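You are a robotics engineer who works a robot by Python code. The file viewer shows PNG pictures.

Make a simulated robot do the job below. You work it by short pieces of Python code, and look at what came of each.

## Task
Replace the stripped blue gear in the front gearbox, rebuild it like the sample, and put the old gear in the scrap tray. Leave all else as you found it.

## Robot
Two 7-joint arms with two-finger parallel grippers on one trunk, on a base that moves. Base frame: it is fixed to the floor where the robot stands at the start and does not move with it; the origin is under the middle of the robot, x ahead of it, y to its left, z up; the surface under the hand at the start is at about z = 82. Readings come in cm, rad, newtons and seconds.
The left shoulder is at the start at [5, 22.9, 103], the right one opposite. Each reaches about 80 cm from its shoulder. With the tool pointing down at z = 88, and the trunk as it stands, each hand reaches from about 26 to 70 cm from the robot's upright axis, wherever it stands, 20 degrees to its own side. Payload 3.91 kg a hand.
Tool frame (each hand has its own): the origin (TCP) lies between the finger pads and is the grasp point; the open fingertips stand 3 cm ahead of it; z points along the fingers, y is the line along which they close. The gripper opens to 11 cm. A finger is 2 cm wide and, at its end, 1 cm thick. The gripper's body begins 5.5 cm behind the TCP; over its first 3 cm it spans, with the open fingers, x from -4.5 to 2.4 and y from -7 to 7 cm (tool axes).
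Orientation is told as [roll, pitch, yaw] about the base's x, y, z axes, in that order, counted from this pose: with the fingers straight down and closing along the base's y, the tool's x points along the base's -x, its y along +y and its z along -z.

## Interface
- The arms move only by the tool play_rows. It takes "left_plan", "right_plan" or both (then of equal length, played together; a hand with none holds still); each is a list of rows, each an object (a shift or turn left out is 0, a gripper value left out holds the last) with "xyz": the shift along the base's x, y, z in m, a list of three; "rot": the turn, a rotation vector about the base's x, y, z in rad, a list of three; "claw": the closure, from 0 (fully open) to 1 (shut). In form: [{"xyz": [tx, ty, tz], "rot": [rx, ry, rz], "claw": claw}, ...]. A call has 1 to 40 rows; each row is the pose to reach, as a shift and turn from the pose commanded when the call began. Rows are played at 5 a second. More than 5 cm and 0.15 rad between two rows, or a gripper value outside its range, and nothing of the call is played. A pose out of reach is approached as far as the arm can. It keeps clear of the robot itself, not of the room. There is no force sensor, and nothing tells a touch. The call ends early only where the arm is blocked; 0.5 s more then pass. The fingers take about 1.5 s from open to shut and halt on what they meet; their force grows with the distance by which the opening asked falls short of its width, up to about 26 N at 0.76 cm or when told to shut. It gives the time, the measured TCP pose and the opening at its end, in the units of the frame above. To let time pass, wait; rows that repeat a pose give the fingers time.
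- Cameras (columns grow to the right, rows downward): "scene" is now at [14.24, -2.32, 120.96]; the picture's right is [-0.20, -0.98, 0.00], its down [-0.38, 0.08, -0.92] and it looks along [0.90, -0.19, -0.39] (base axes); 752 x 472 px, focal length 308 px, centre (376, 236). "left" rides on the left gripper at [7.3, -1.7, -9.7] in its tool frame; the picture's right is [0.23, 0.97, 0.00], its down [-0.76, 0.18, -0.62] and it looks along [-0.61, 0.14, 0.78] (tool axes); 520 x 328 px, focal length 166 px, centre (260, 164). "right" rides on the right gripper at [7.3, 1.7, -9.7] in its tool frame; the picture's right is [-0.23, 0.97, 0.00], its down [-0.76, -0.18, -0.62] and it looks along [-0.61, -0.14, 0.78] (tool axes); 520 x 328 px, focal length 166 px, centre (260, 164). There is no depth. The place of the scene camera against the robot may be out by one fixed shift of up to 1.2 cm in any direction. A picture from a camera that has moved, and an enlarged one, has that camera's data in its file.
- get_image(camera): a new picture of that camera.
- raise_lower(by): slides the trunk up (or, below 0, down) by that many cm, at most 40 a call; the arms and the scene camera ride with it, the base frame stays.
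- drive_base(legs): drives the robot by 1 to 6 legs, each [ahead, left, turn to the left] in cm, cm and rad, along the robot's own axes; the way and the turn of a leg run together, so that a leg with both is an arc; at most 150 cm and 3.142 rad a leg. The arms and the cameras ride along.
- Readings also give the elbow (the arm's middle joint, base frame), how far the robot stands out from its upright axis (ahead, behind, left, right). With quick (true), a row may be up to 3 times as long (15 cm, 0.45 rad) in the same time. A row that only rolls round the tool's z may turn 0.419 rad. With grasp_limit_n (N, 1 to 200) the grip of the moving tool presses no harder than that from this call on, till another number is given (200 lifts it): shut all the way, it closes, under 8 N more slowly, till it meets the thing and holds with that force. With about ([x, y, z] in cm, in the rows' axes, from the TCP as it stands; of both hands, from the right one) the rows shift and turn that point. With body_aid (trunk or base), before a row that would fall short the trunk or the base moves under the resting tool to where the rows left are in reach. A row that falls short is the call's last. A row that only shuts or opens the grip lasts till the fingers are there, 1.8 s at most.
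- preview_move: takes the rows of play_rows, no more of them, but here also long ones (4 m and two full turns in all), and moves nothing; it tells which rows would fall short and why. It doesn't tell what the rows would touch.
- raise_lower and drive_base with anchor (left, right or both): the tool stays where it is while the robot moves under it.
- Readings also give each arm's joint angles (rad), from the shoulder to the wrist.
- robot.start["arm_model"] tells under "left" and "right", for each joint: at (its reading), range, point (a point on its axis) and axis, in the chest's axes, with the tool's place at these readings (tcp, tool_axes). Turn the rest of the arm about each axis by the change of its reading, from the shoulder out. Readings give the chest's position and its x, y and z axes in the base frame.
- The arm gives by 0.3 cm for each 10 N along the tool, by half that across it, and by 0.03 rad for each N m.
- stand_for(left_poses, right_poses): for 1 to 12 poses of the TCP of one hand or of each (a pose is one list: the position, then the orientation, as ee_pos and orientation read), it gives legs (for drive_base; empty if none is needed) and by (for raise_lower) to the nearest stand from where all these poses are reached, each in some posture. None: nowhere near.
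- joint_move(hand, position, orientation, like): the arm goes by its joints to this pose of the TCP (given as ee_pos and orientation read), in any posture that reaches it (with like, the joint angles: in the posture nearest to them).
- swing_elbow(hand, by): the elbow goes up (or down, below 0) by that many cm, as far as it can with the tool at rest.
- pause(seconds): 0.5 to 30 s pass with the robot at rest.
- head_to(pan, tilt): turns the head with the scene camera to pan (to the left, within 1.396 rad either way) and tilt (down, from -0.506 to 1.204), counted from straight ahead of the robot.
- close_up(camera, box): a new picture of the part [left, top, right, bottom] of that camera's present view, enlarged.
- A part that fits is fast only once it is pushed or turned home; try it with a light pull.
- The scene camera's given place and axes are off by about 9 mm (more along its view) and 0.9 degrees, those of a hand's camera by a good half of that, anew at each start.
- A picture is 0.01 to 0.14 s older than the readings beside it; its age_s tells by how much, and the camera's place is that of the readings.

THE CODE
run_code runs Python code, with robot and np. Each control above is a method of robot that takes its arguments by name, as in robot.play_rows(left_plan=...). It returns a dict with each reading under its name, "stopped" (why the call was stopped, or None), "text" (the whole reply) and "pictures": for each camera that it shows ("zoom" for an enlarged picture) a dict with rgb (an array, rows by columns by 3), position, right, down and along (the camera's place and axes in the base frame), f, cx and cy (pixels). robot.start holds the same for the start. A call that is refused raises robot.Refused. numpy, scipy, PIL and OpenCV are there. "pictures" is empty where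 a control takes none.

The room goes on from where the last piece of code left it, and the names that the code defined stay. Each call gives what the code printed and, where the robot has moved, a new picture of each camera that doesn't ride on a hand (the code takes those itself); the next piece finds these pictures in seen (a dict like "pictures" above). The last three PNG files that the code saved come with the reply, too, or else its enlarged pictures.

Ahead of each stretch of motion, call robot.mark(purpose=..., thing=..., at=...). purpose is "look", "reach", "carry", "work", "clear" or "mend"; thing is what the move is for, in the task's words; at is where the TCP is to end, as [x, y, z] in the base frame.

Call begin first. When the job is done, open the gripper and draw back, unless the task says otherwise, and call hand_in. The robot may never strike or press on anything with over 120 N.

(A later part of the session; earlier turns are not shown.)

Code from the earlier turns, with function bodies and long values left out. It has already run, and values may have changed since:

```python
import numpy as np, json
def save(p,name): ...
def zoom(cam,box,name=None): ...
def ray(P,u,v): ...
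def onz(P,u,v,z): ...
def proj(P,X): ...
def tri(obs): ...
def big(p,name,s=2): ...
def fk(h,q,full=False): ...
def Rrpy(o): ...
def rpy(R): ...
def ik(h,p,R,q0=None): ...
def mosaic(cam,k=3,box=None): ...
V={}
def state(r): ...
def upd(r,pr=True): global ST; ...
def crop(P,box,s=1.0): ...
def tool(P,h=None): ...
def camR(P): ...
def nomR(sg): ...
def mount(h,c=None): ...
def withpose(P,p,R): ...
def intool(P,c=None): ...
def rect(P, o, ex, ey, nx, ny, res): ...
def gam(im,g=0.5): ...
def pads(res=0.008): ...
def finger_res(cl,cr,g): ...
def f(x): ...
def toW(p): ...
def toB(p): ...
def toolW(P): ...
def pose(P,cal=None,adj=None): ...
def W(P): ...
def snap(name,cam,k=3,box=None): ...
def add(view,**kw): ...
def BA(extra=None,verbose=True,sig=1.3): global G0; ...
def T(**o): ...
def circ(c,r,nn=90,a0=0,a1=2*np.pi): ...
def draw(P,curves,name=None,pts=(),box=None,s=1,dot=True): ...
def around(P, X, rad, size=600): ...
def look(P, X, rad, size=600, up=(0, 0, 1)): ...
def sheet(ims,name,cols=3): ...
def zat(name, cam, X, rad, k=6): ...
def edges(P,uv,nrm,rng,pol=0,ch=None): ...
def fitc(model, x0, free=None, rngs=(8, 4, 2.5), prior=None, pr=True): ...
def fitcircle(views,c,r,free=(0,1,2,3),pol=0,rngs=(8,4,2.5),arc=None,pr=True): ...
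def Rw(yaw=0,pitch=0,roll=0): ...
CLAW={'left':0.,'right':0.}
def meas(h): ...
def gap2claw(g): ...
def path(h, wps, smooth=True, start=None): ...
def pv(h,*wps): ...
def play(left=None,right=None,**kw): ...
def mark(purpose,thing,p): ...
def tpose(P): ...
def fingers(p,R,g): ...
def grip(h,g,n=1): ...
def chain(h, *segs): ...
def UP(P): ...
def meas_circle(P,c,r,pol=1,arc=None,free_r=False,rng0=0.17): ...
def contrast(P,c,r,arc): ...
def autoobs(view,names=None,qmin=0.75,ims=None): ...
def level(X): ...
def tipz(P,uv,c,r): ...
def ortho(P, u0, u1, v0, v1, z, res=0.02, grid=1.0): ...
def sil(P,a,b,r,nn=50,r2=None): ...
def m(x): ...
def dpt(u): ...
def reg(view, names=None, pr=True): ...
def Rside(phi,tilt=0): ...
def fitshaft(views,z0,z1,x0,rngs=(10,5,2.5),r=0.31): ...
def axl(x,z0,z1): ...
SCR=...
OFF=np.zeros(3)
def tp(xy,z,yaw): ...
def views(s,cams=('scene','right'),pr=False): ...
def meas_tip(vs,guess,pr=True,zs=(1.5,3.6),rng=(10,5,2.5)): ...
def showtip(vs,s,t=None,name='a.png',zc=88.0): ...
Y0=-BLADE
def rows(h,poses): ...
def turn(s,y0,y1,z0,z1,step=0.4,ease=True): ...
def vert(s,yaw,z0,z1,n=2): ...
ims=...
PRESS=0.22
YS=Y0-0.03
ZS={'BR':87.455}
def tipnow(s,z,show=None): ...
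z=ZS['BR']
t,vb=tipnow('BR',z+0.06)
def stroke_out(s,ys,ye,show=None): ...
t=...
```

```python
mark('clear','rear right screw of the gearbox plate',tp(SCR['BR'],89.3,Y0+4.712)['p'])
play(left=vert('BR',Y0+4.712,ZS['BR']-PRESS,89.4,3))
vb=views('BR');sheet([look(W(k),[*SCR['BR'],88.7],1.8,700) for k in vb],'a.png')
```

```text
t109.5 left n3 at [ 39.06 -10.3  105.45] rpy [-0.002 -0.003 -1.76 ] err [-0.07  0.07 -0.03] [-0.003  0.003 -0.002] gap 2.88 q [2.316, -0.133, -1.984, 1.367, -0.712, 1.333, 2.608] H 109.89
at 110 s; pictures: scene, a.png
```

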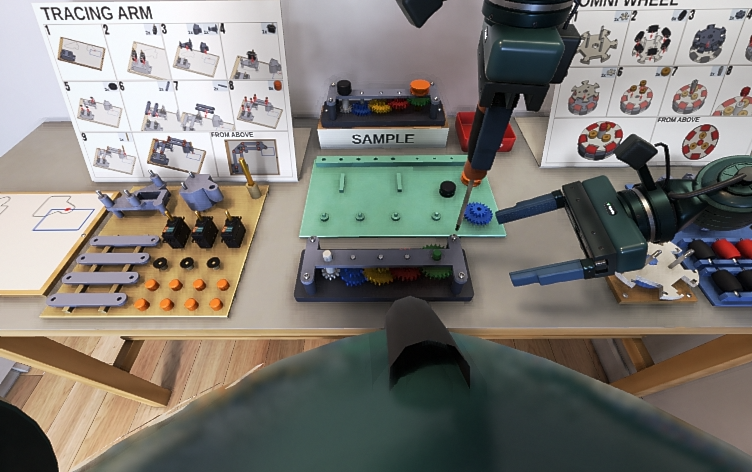

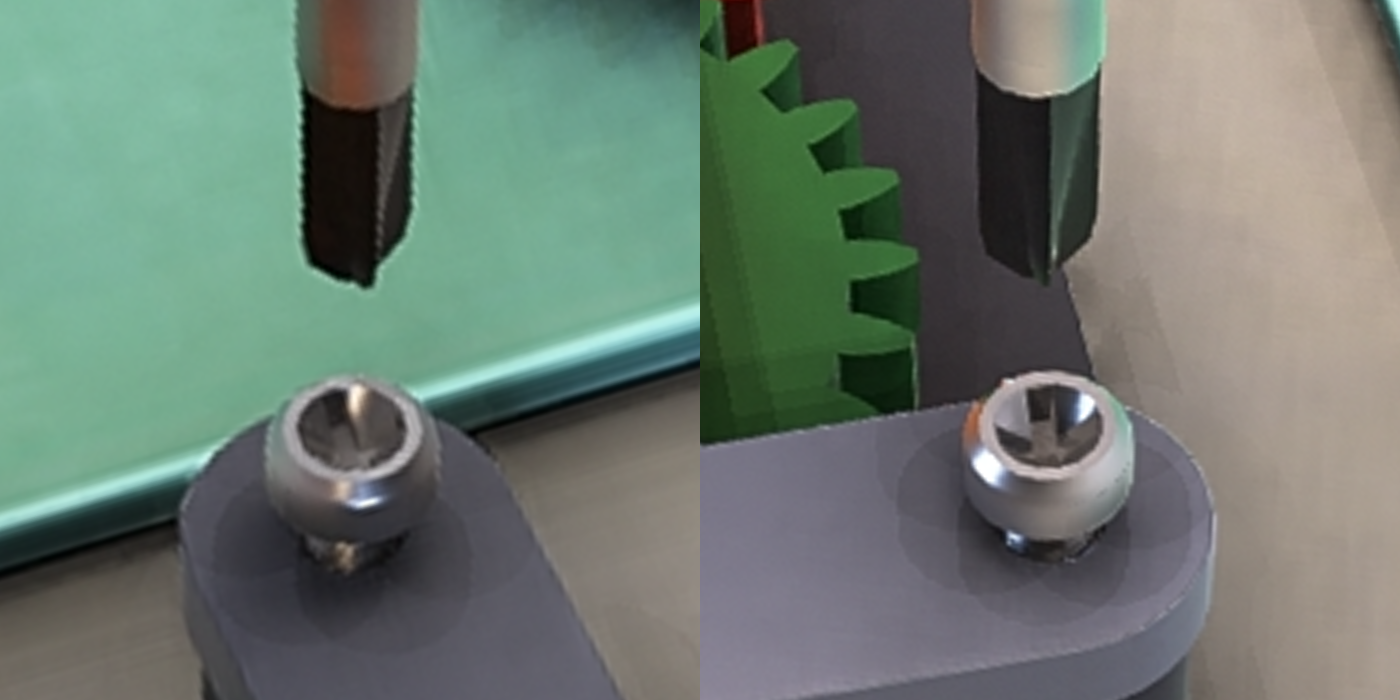

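```python
def travel(s0,s1,y0,y1,z0,zm,z1,step=0.41,v=2.5):
    a,b=SCR[s0],SCR[s1];n=int(max(np.ceil(abs(y1-y0)/step)+1,np.linalg.norm(b-a)/v*1.5,4))
    d=np.r_[0.5,np.ones(n-2),0.5];f=np.cumsum(d)/d.sum();out=[]
    for i,k in enumerate(f):
        g=min(1,(i+1)/(n-1));g=g*g*(3-2*g);z=np.interp(g,[0,0.1,0.9,1],[z0,zm,zm,zm-0.3])
        q=tp(a+(b-a)*g,z,y0+(y1-y0)*k);out.append((q['p'],q['R'],CLAW['left']))
    return out+vert(s1,y1,zm-0.3,z1,2)
tr=travel('BR','FR',Y0+4.712,Y0,89.4,89.3,87.95)
print(robot.preview_move(left_plan=rows('left',tr+turn('FR',Y0,Y0+4.712,87.9,87.9)))['text'])
mark('reach','front right screw of the gearbox plate',tp(SCR['FR'],87.4,Y0)['p'])
play(left=tr)
t,vb=tipnow('FR',87.95,'a.png')
```

```text
every row is in reach
Traceback (most recent call last):
  File "code56", line 12, in <module>
    play(left=tr)
    ~~~~^^^^^^^^^
  File "code20", line 8, in play
    r=robot.play_rows(**{h+'_plan':rows(h,p[i:i+40]) for h,p in pl.items()},**kw);upd(r,False)
Refused: row 2 steps farther than a row can; nothing moved
at 110 s; pictures: scene
```

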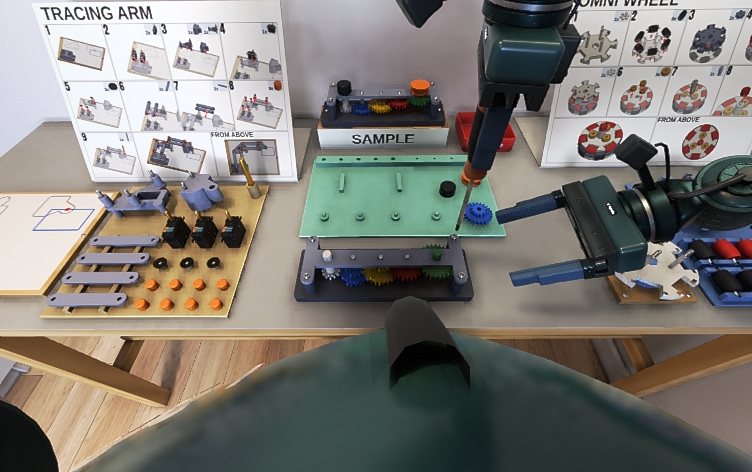

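```python
play(left=tr,quick=True)
t,vb=tipnow('FR',87.95,'a.png')
```

```text
t113.0 left n15 at [ 32.86 -10.13 103.9 ] rpy [-0.002  0.001 -0.188] err [ 0.05  0.12 -0.13] [-0.002  0.001 -0.001] gap 2.88 q [1.822, -0.052, -1.395, 1.607, -1.311, 1.719, -1.628] H 109.96
   tip FR dxy [ 0.029 -0.009] z 87.897
at 113 s; pictures: scene, a.png
```

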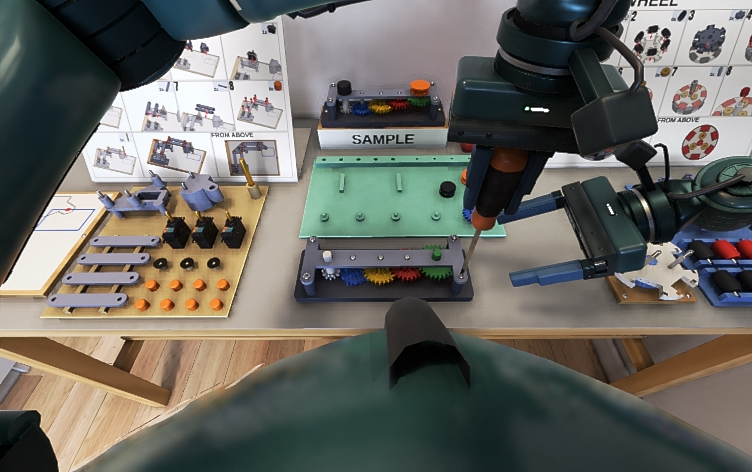

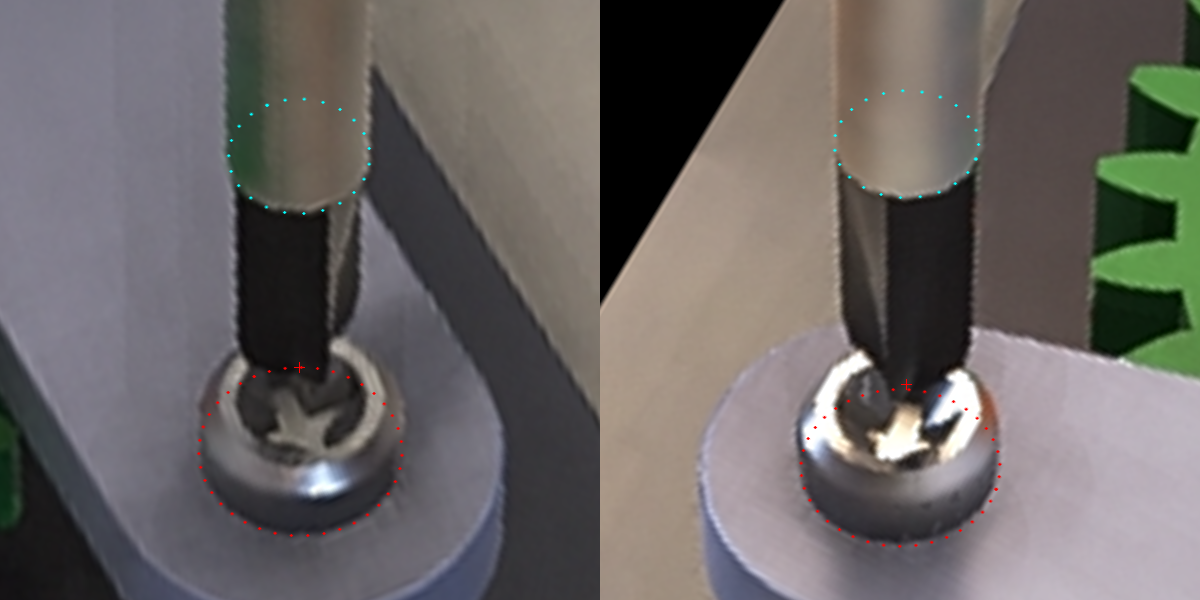

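```python
def unscrew(s,ys,y0,zhover,n=7):
    mark('work',{'FR':'front right','BR':'rear right','FL':'front left','BL':'rear left'}[s]+' screw of the gearbox plate',tp(SCR[s],87.8,y0)['p'])
    z=87.395
    play(left=vert(s,y0,zhover,z-PRESS,3)+turn(s,y0,y0+4.712,z-PRESS,z-PRESS+0.06,step=0.41))
    t,vb=tipnow(s,z+0.06,'a.png');ZS[s]=t[2];dz=t[2]-z
    for i in range(n-1):
        if not 0.025<dz<0.1 or np.linalg.norm(t[:2]-SCR[s])>0.1: print('check');return
        t,dz=stroke_out(s,ys,y0+4.712,'a.png')
unscrew('FR',YS,Y0,87.95)
```

```text
t116.6 left n16 at [ 32.72 -10.27 103.63] rpy [-0.001  0.    -1.762] err [-0.02  0.08  0.32] [ 0.     0.001 -0.004] gap 2.88 q [2.377, -0.11, -1.932, 1.609, -0.717, 1.218, 2.782] H 109.88
   tip FR dxy [ 0.003 -0.009] z 87.468
t123.2 left n31 at [ 32.77 -10.22 103.6 ] rpy [ 0.001 -0.002 -1.76 ] err [0.04 0.13 0.22] [-0.002 -0.001 -0.002] gap 2.88 q [2.356, -0.098, -1.909, 1.618, -0.752, 1.229, 2.805] H 109.83
   tip FR dxy [-0.013  0.009] z 87.527
t129.8 left n31 at [ 32.69 -10.34 103.68] rpy [ 0.001  0.    -1.76 ] err [-0.04  0.01  0.24] [-0.    -0.001 -0.002] gap 2.88 q [2.328, -0.091, -1.88, 1.611, -0.787, 1.258, 2.831] H 109.84
   tip FR dxy [ 0.006 -0.007] z 87.591
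t136.3 left n31 at [ 32.83 -10.17 103.65] rpy [ 0.002 -0.003 -1.754] err [0.1  0.18 0.14] [-0.003 -0.001  0.004] gap 2.88 q [2.288, -0.075, -1.843, 1.613, -0.834, 1.286, 2.866] H 109.88
   tip FR dxy [ 0.012 -0.012] z 87.648
t142.9 left n31 at [ 32.78 -10.29 103.85] rpy [-0.002 -0.001 -1.764] err [0.04 0.06 0.29] [-0.001  0.002 -0.006] gap 2.88 q [2.377, -0.106, -1.929, 1.607, -0.721, 1.222, 2.782] H 109.97
   tip FR dxy [ 0.019 -0.007] z 87.702
t149.5 left n31 at [ 32.66 -10.33 103.84] rpy [-0.002 -0.001 -1.759] err [-0.07  0.02  0.22] [-0.001  0.002 -0.001] gap 2.85 q [2.354, -0.098, -1.901, 1.604, -0.75, 1.248, 2.805] H 109.86
   tip FR dxy [ 0.004 -0.013] z 87.772
t156.0 left n31 at [ 32.6  -10.33 103.91] rpy [ 0.003 -0.002 -1.761] err [-0.13  0.02  0.22] [-0.003 -0.003 -0.003] gap 2.89 q [2.327, -0.086, -1.869, 1.611, -0.794, 1.265, 2.834] H 109.9
   tip FR dxy [-0.012 -0.037] z 87.807
at 156 s; pictures: scene, a.png
```

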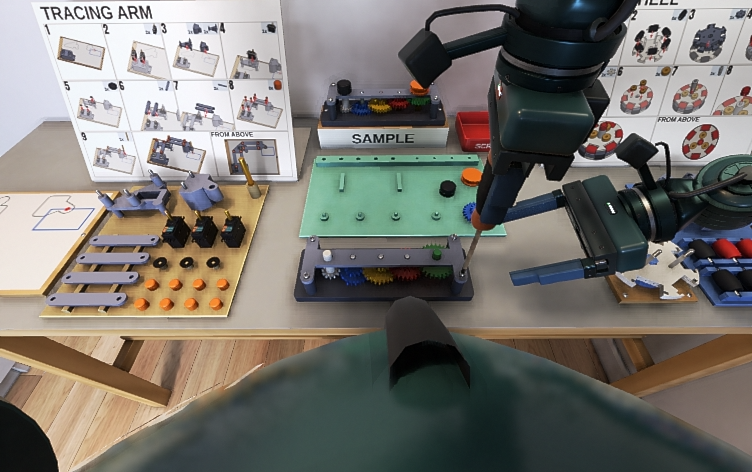

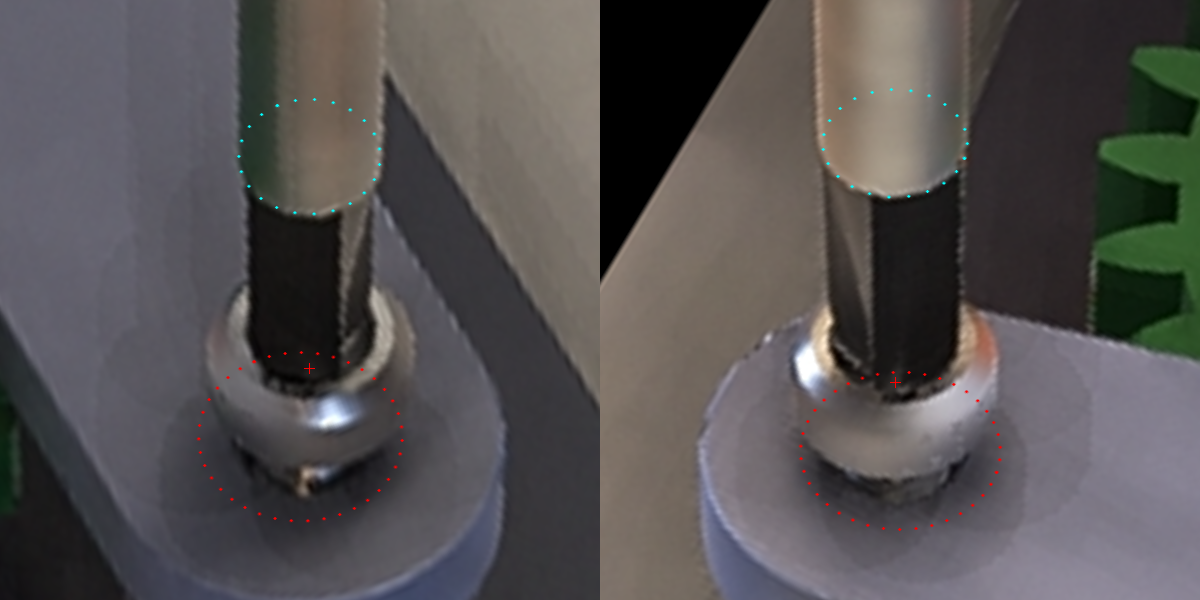

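```python
mark('reach','front left screw of the gearbox plate',tp(SCR['FL'],87.4,Y0)['p'])
tr=vert('FR',Y0+4.712,ZS['FR']-PRESS,89.4,3)+travel('FR','FL',Y0+4.712,Y0,89.4,89.5,87.95)
print(robot.preview_move(left_plan=rows('left',tr+turn('FL',Y0,Y0+4.712,87.9,87.9)))['text'])
play(left=tr,quick=True)
t,vb=tipnow('FL',87.95,'a.png')
save(V[vb[0]],'b.png');save(V[vb[1]],'c.png')
```

```text
every row is in reach
t159.8 left n18 at [ 32.84  10.98 103.88] rpy [ 0.001 -0.001 -0.189] err [-0.02  0.04 -0.15] [ 0.001 -0.001 -0.002] gap 2.85 q [1.798, 0.649, -1.346, 2.136, -1.218, 1.773, -1.785] H 109.89
   tip FL dxy [-0.021  0.055] z 87.804
at 160 s; pictures: scene, a.png, b.png, c.png
```

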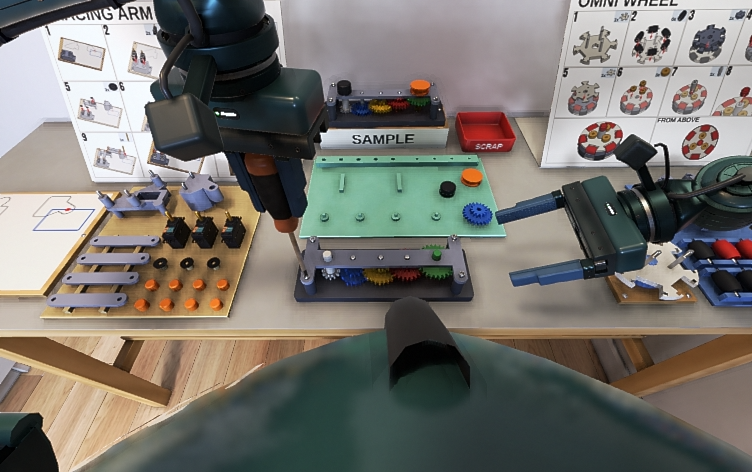

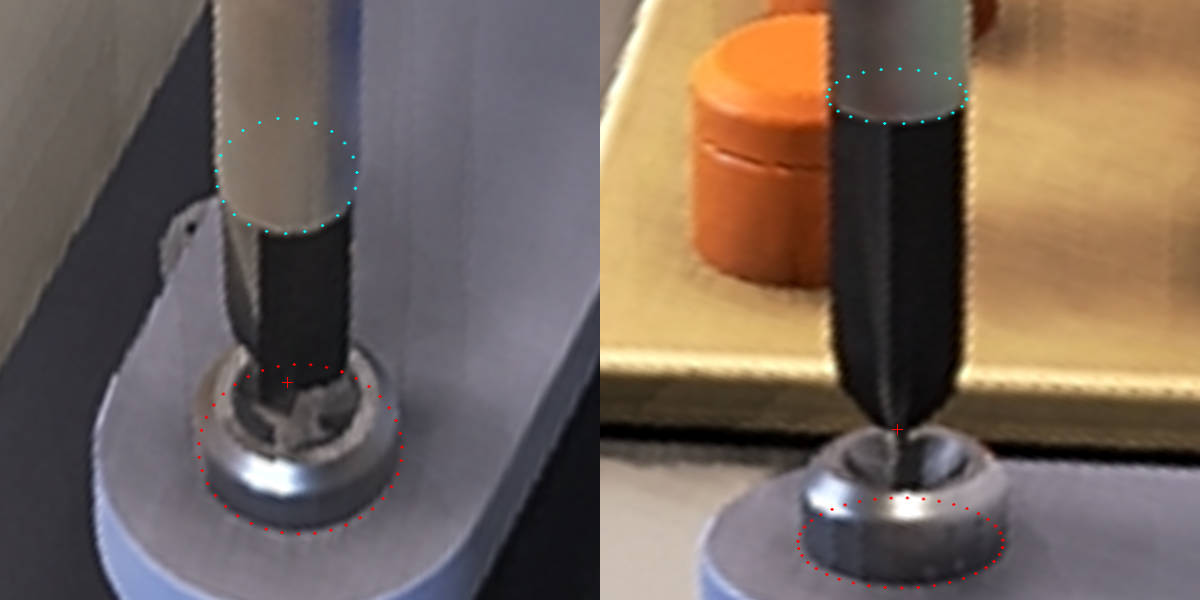

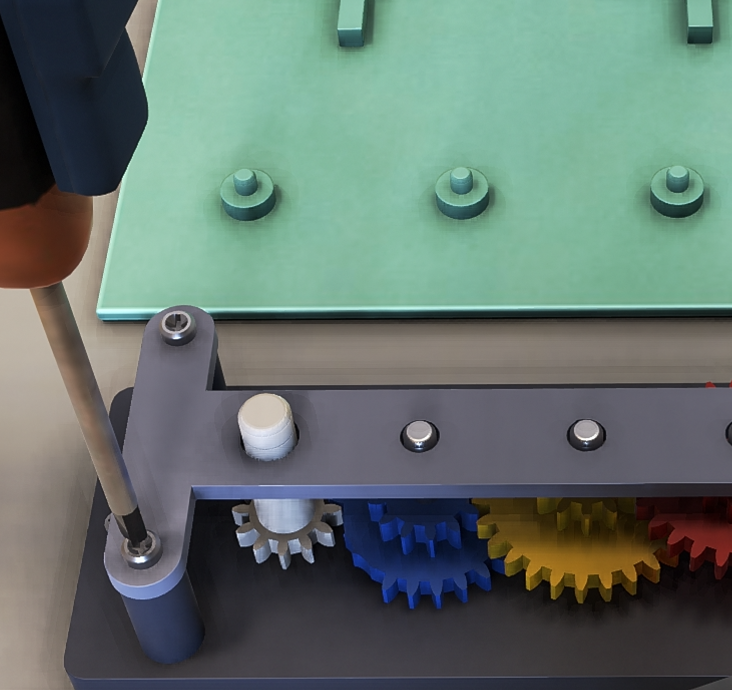

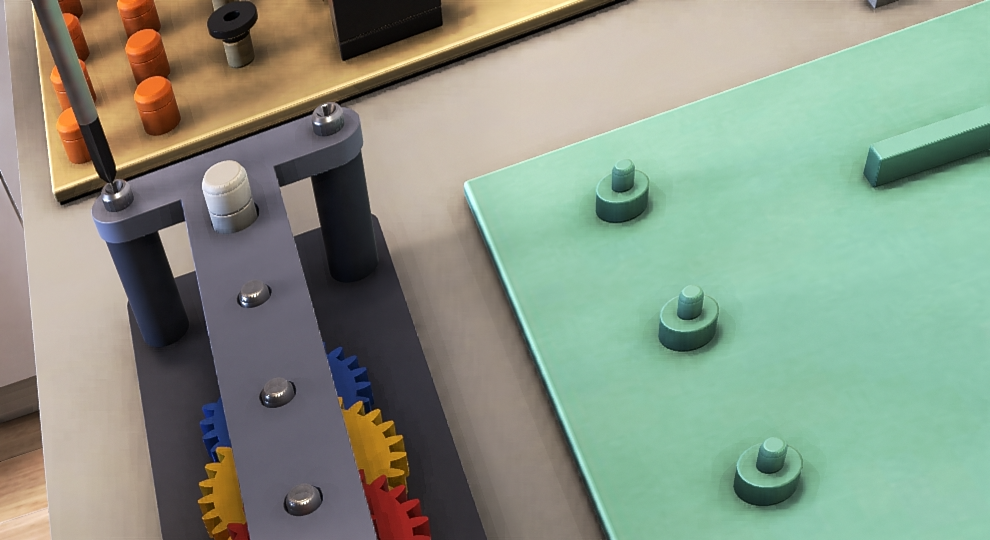

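```python
OFF_R=OFF.copy()
OFF+=[0.015,-0.04,0.08]
unscrew('FL',YS,Y0,87.87)
```

```text
t163.7 left n16 at [ 32.75  10.87 103.47] rpy [ 0.     0.005 -1.751] err [-0.04  0.05  0.08] [ 0.005 -0.001  0.007] gap 2.85 q [2.368, 0.6, -1.969, 2.14, -0.969, 1.34, 2.724] H 109.95
   tip FL dxy [0.009 0.031] z 87.432
t170.2 left n31 at [ 32.83  10.89 103.65] rpy [-0.002 -0.001 -1.755] err [0.04 0.08 0.22] [-0.001  0.002  0.003] gap 2.85 q [2.314, 0.62, -1.916, 2.14, -0.998, 1.375, 2.742] H 110.09
   tip FL dxy [0.008 0.031] z 87.493
t176.8 left n31 at [ 32.81  10.8  103.68] rpy [-0.005  0.002 -1.759] err [ 0.02 -0.02  0.19] [ 0.003  0.005 -0.001] gap 2.85 q [2.372, 0.6, -1.972, 2.131, -0.958, 1.344, 2.705] H 109.79
   tip FL dxy [0.014 0.044] z 87.553
t183.3 left n31 at [ 32.88  10.89 103.67] rpy [-0.002  0.004 -1.763] err [0.08 0.07 0.12] [ 0.004  0.001 -0.005] gap 2.85 q [2.34, 0.609, -1.932, 2.133, -0.979, 1.37, 2.723] H 109.77
   tip FL dxy [0.033 0.015] z 87.612
t189.9 left n31 at [ 32.7   10.87 103.77] rpy [ 0.001  0.    -1.762] err [-0.09  0.05  0.16] [-0.    -0.001 -0.004] gap 2.85 q [2.388, 0.599, -1.984, 2.136, -0.953, 1.333, 2.7] H 109.8
   tip FL dxy [0.    0.046] z 87.672
t196.5 left n31 at [ 32.78  10.8  103.8 ] rpy [ 0.001  0.002 -1.751] err [-0.01 -0.01  0.13] [ 0.002 -0.001  0.007] gap 2.85 q [2.351, 0.609, -1.944, 2.135, -0.974, 1.361, 2.728] H 109.85
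   tip FL dxy [0.018 0.044] z 87.729
t203.1 left n31 at [ 32.76  10.85 103.84] rpy [ 0.003 -0.004 -1.758] err [-0.03  0.04  0.12] [-0.004 -0.002  0.   ] gap 2.85 q [2.405, 0.597, -2.002, 2.138, -0.942, 1.318, 2.693] H 109.9
   tip FL dxy [0.013 0.012] z 87.778
at 203 s; pictures: scene, a.png
```

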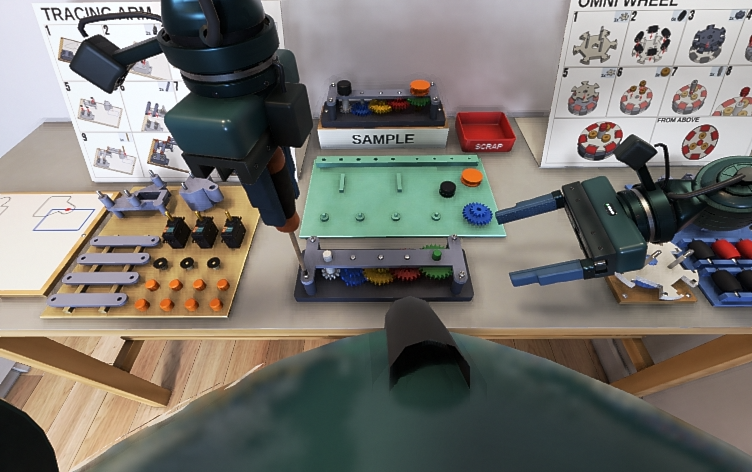

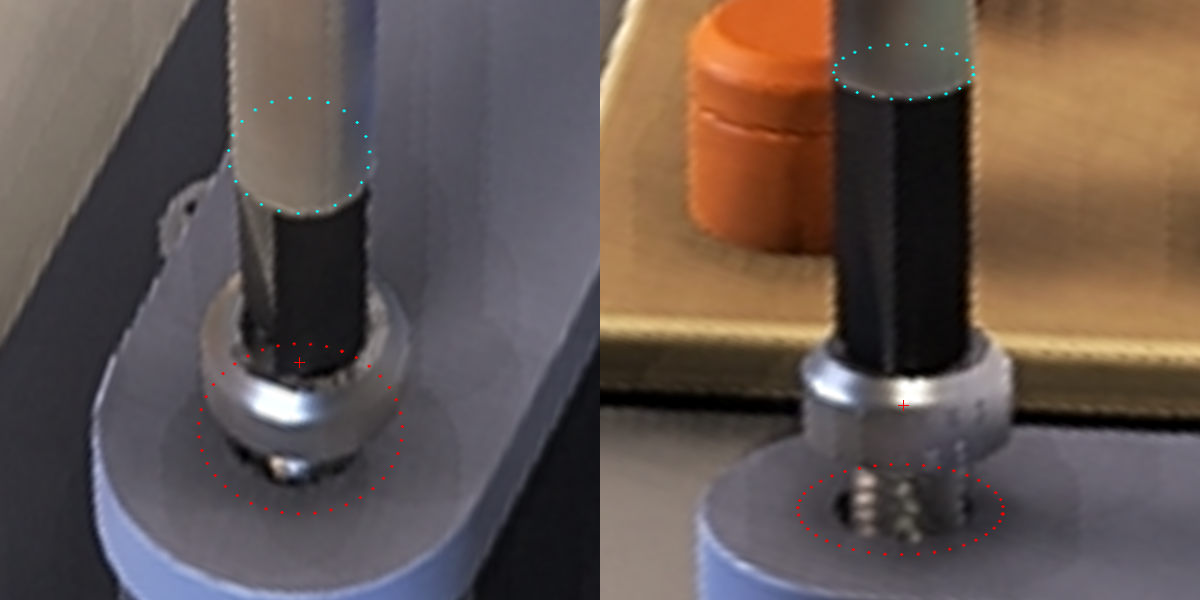

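```python
mark('reach','rear left screw of the gearbox plate',tp(SCR['BL'],87.4,Y0)['p'])
tr=vert('FL',Y0+4.712,ZS['FL']-PRESS,89.4,3)+travel('FL','BL',Y0+4.712,Y0,89.4,89.3,87.95)
print(robot.preview_move(left_plan=rows('left',tr+turn('BL',Y0,Y0+4.712,87.9,87.9)))['text'])
play(left=tr,quick=True)
t,vb=tipnow('BL',87.9,'a.png')
```

```text
every row is in reach
t207.0 left n18 at [ 39.15  10.82 104.04] rpy [-0.002  0.003 -0.19 ] err [-0.13 -0.08 -0.07] [-0.001  0.003 -0.003] gap 2.85 q [1.803, 0.606, -1.415, 1.908, -1.288, 1.773, -1.983] H 110.05
   tip BL dxy [-0.08  -0.087] z 87.903
at 207 s; pictures: scene, a.png
```

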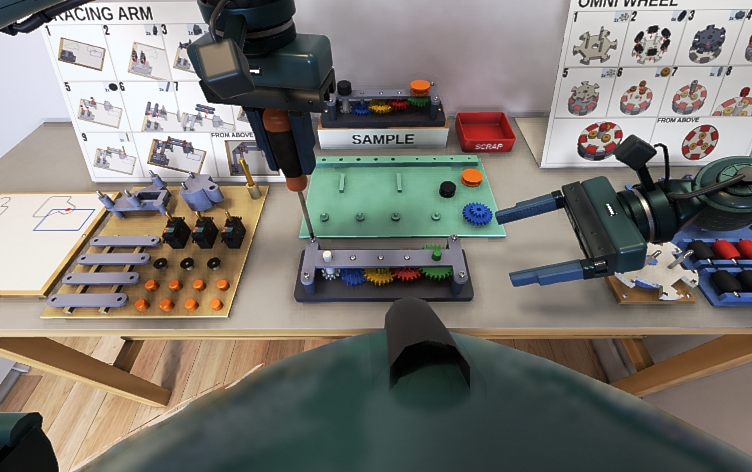

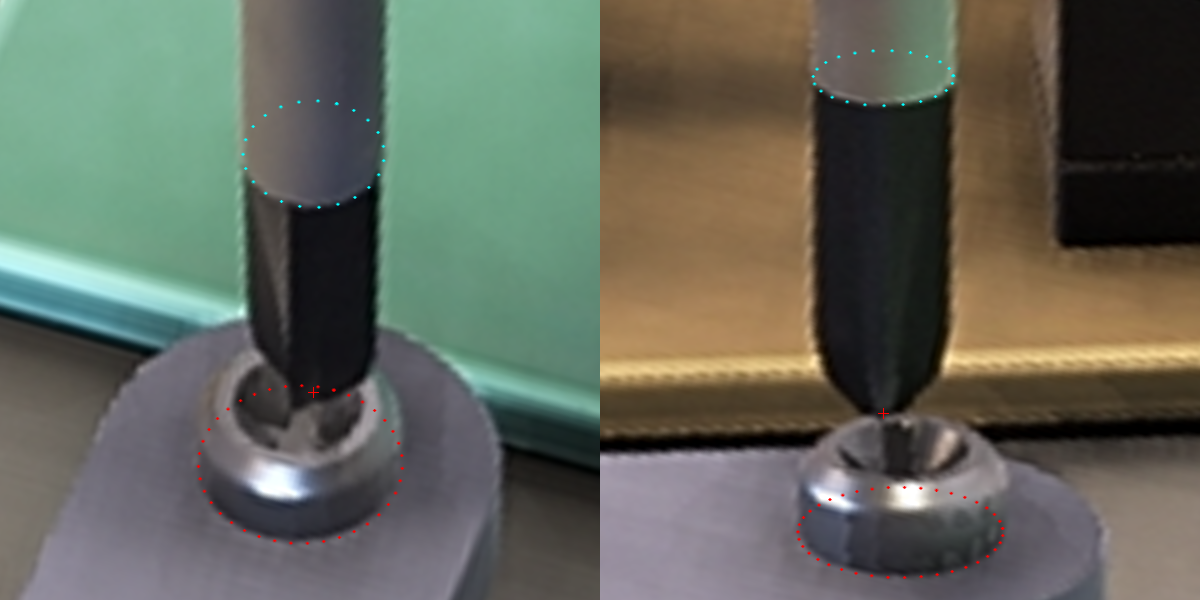

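```python
OFF_FL=OFF.copy()
OFF+=[0.06,0.08,0.0]
unscrew('BL',YS,Y0,87.95)
OFF_BL=OFF.copy()
```

```text
t210.6 left n16 at [ 39.2   10.96 103.51] rpy [-0.005 -0.003 -1.759] err [-0.05  0.07  0.12] [-0.002  0.005 -0.001] gap 2.85 q [2.211, 0.576, -1.913, 1.909, -1.052, 1.438, 2.59] H 109.87
   tip BL dxy [0.03  0.031] z 87.433
t217.1 left n31 at [ 39.19  10.89 103.64] rpy [-0.003 -0.004 -1.758] err [-0.06  0.01  0.21] [-0.003  0.004  0.   ] gap 2.85 q [2.204, 0.579, -1.902, 1.911, -1.059, 1.445, 2.597] H 109.84
   tip BL dxy [0.027 0.035] z 87.496
t223.7 left n31 at [ 39.23  10.94 103.65] rpy [-0.003 -0.002 -1.758] err [-0.02  0.05  0.16] [-0.001  0.003  0.   ] gap 2.85 q [2.26, 0.559, -1.969, 1.911, -1.021, 1.401, 2.573] H 109.9
   tip BL dxy [0.035 0.016] z 87.56
t230.3 left n31 at [ 39.34  11.05 103.67] rpy [-0.006 -0.003 -1.752] err [0.09 0.17 0.11] [-0.002  0.006  0.006] gap 2.85 q [2.225, 0.569, -1.93, 1.908, -1.042, 1.428, 2.588] H 109.98
   tip BL dxy [0.028 0.038] z 87.619
t236.8 left n31 at [ 39.15  10.87 103.88] rpy [ 0.    -0.003 -1.752] err [-0.11 -0.01  0.27] [-0.003  0.001  0.006] gap 2.85 q [2.213, 0.576, -1.909, 1.915, -1.056, 1.44, 2.601] H 110.03
   tip BL dxy [0.009 0.038] z 87.681
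t243.4 left n31 at [ 39.06  10.89 103.85] rpy [ 0.001  0.    -1.759] err [-0.19  0.01  0.17] [-0.    -0.001 -0.001] gap 2.85 q [2.278, 0.557, -1.979, 1.911, -1.011, 1.396, 2.566] H 109.81
   tip BL dxy [0.032 0.042] z 87.739
t250.1 left n31 at [ 39.31  10.85 103.89] rpy [-0.004 -0.004 -1.758] err [ 0.05 -0.03  0.16] [-0.003  0.005  0.   ] gap 2.85 q [2.239, 0.569, -1.939, 1.906, -1.033, 1.424, 2.576] H 109.88
   tip BL dxy [0.071 0.021] z 87.783
at 250 s; pictures: scene, a.png
```

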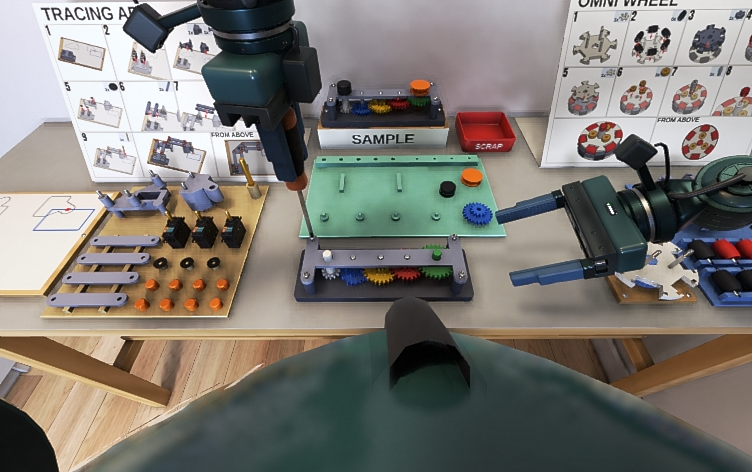

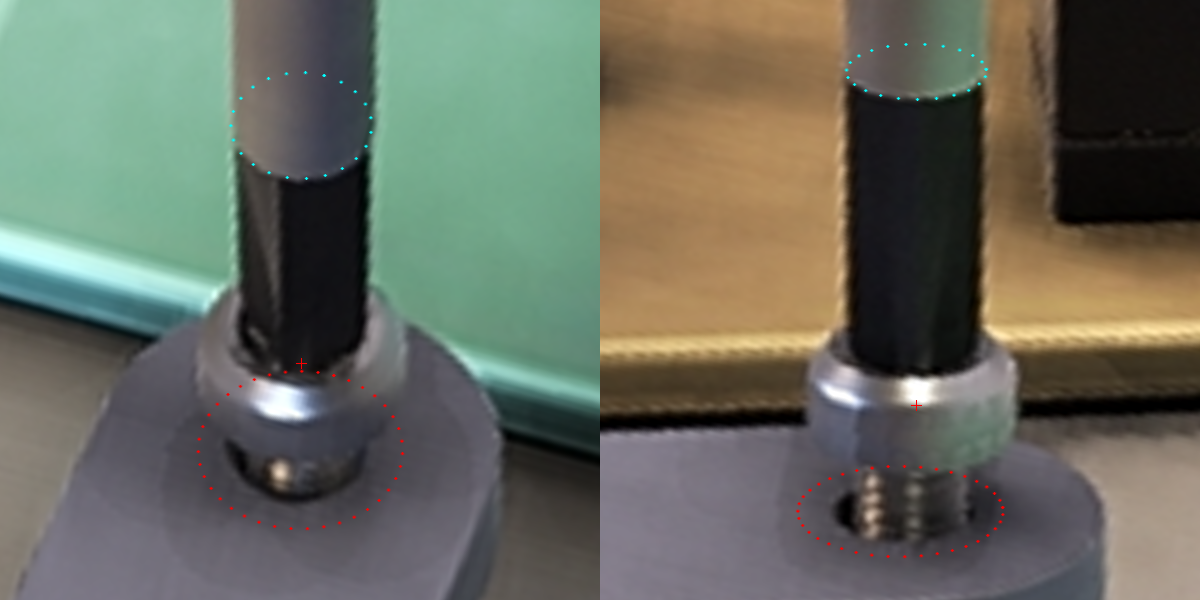

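```python
RG=Rw(-np.pi/2-0.002);PC=np.array([35.953,0.38])
LPARK=np.array([35,24.5,107.5]);LYAW=3.9
mark('clear','rear left screw of the gearbox plate',LPARK)
pl_=vert('BL',Y0+4.712,ZS['BL']-PRESS,89.4,3)
pl_+=path('left',[dict(p=pl_[-1][0]+[0,1,2],v=1.5),dict(p=LPARK,R=Rw(LYAW),v=2.5)],start=pl_[-1])
play(left=pl_)
mark('reach','top plate of the front gearbox',[*PC,89.55])
play(right=chain('right',[dict(p=[35.3,-13,95],R=Rside(1.52,0.85),gap=7),dict(p=[*PC,94.0],R=RG,gap=3.8),dict(p=[*PC,91.5],v=1.0)]))
snap('R60','right',3);snap('L60','left',3);snap('S60','scene',6,[285,185,480,300])
for v in ('R60','L60','S60'): print(v,autoobs(v));reg(v)
p,R=tpose('R60');print(p,rpy(R))
save(V['R60'],'a.png');save(V['L60'],'b.png');save(V['S60'],'c.png')
```

```text
t252.8 left n12 at [ 35.06  24.53 107.44] rpy [ 0.004  0.003 -2.386] err [ 0.06  0.03 -0.06] [-0.001 -0.005 -0.003] gap 2.85 q [2.323, 1.044, -1.857, 2.08, -1.073, 1.716, 1.778] H 109.88
t255.8 right n13 at [36.03  0.36 91.36] rpy [-0.003 -0.003 -1.575] err [ 0.08 -0.02 -0.14] [-0.003  0.003 -0.002] gap 3.83 q [1.583, 0.288, -1.573, 1.902, -1.559, 1.569, 0.047] H 110.03
R60 ['h1:[-0.01 -0.03] r0.282 q1.0', 'h2:[-0.   -0.04] r0.275 q1.0', 'h3:[-0.01 -0.03] r0.267 q1.0', 'h4:[ 0.01 -0.05] r0.263 q1.0', 'or:[ 0.06 -0.02] r0.480 q0.8', 'oy:[ 0.05 -0.02] r0.474 q1.0', 'ob:[ 0.06 -0.02] r0.471 q1.0', 'q2:[ 0.03 -0.04] r0.790 q1.0', 'q3:[ 0.02 -0.03] r0.790 q1.0', 'q4:[ 0.02 -0.03] r0.790 q1.0']
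reg R60 10 [-0.048  0.034  0.03   0.001 -0.     0.001] 0.6
L60 ['h1:[-0.2   0.11] r0.241 q1.0', 'h2:[-0.2  0.1] r0.241 q1.0', 'h3:[-0.21  0.13] r0.237 q1.0', 'h4:[-0.2   0.12] r0.244 q1.0', 'H1:[-0.17  0.05] r0.430 q1.0', 'H2:[-0.18  0.06] r0.429 q1.0', 'H3:[-0.19  0.07] r0.426 q1.0', 'H4:[-0.19  0.08] r0.421 q1.0', 'H5:[-0.18  0.09] r0.419 q1.0', 'or:[-0.13  0.1 ] r0.504 q0.8', 'oy:[-0.17  0.09] r0.494 q1.0', 'ob:[-0.15  0.09] r0.482 q1.0', 'q1:[-0.16  0.07] r0.790 q1.0', 'q2:[-0.16  0.08] r0.790 q1.0', 'q3:[-0.17  0.08] r0.790 q1.0', 'q4:[-0.17  0.08] r0.790 q1.0', 'ngh:[-0.17  0.13] r0.343 q1.0']
reg L60 17 [ 0.129 -0.034  0.024 -0.001 -0.     0.001] 0.7
S60 ['or:[-0.   -0.01] r0.476 q0.9', 'ob:[-0.01 -0.  ] r0.473 q0.9', 'q1:[-0.01 -0.01] r0.790 q1.0', 'q4:[-0.01 -0.  ] r0.790 q1.0']
reg S60 4 [-0.001  0.003 -0.     0.    -0.    -0.   ] 0.2
[35.994  0.34  91.454] [-0.002 -0.001 -1.574]
at 256 s; pictures: scene, a.png, b.png, c.png
```

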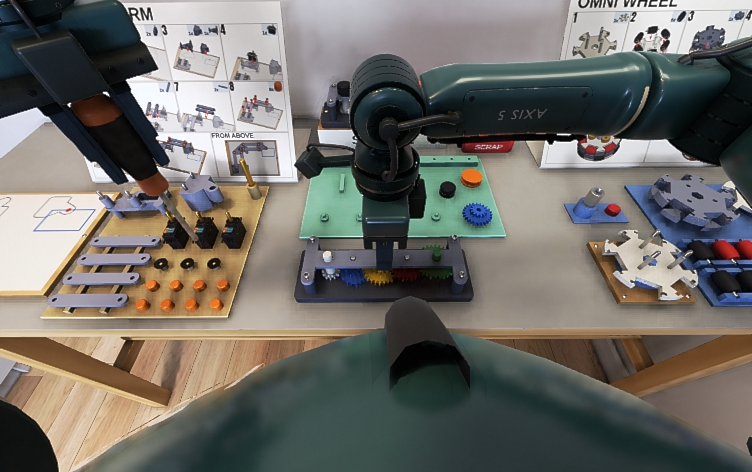

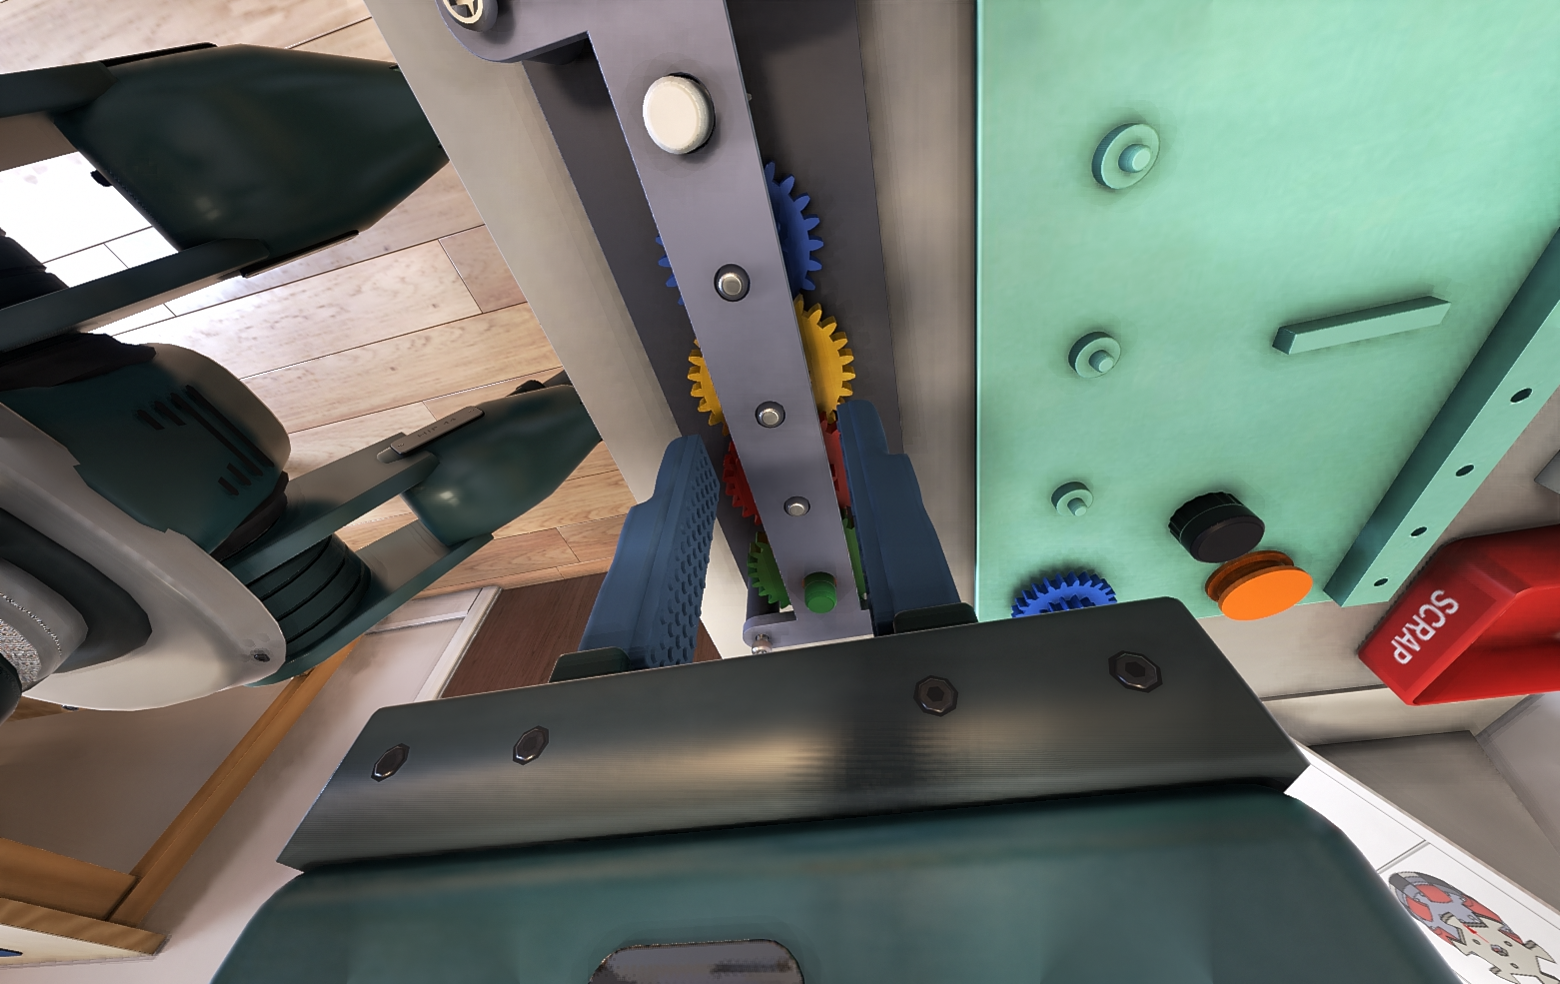

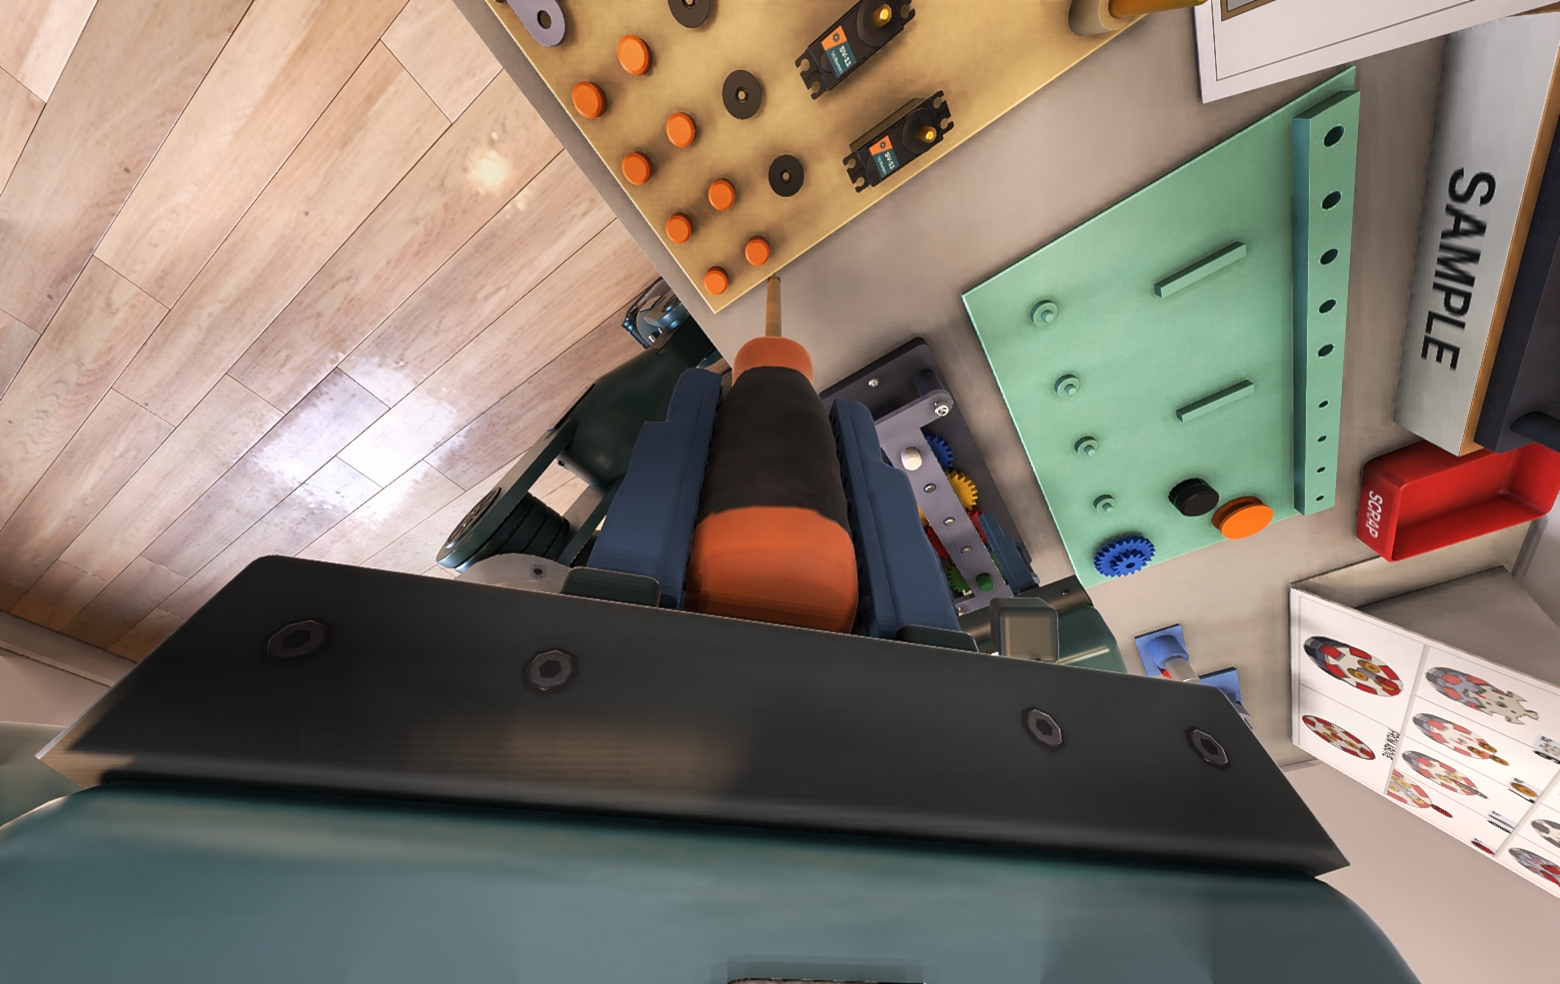

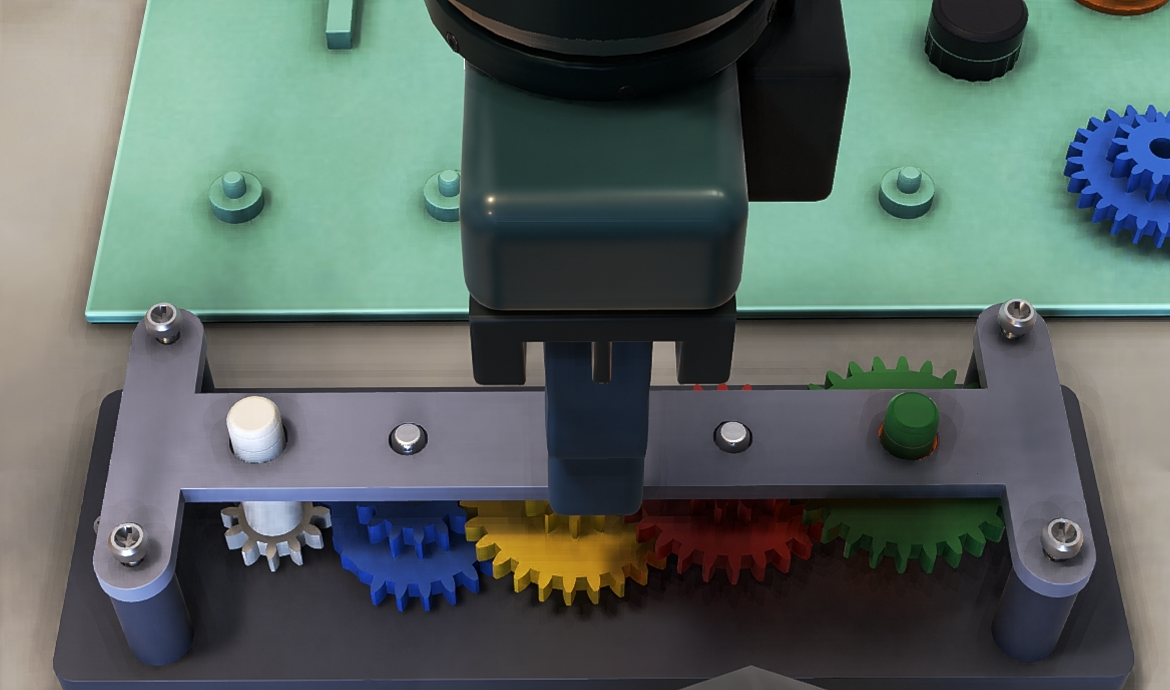

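```python
play(right=chain('right',[dict(p=[35.915,0.38,89.58],v=0.8)]))
snap('R61','right',6,[205,30,400,215]);print(autoobs('R61'));reg('R61');p,R=tpose('R61');print(p,rpy(R))
def seg(a,b,nn=40): return np.linspace(np.array(a,float),np.array(b,float),nn)
Q=UP('R61');zp=87.283-p[2]
def barfit(Q,zp,x0=(0,0,1.3),xr=(-5.5,-1.5)):
    return fitc(lambda x:[(Q,seg([xr[0],x[0]+x[1]*xr[0]+s*x[2],zp],[xr[1],x[0]+x[1]*xr[1]+s*x[2],zp]),0) for s in (-1,1)],x0,rngs=(8,4,2))
b=barfit(Q,zp)
draw(Q,[seg([-7,b[0]-7*b[1]+s*b[2],zp],[3,b[0]+3*b[1]+s*b[2],zp]) for s in (-1,1)],'a.png');
```

```text
t257.1 right n5 at [35.99  0.29 89.48] rpy [-0.001 -0.001 -1.575] err [ 0.07 -0.09 -0.1 ] [-0.001  0.001 -0.002] gap 3.83 q [1.553, 0.284, -1.6, 1.899, -1.599, 1.543, 0.047] H 110.03
['or:[ 0.01 -0.03] r0.473 q0.8', 'oy:[ 0.01 -0.05] r0.472 q1.0', 'ob:[ 0.02 -0.08] r0.471 q1.0', 'q2:[-0.04 -0.1 ] r0.790 q1.0', 'q3:[-0.05 -0.07] r0.790 q1.0', 'q4:[-0.05 -0.05] r0.790 q1.0']
reg R61 6 [ 0.002  0.098  0.07   0.    -0.     0.001] 0.3
[35.999  0.401 89.632] [-0.001 -0.001 -1.574]
[-0.023  0.     1.417] n 80 med 0.02
at 257 s; pictures: scene, a.png
```

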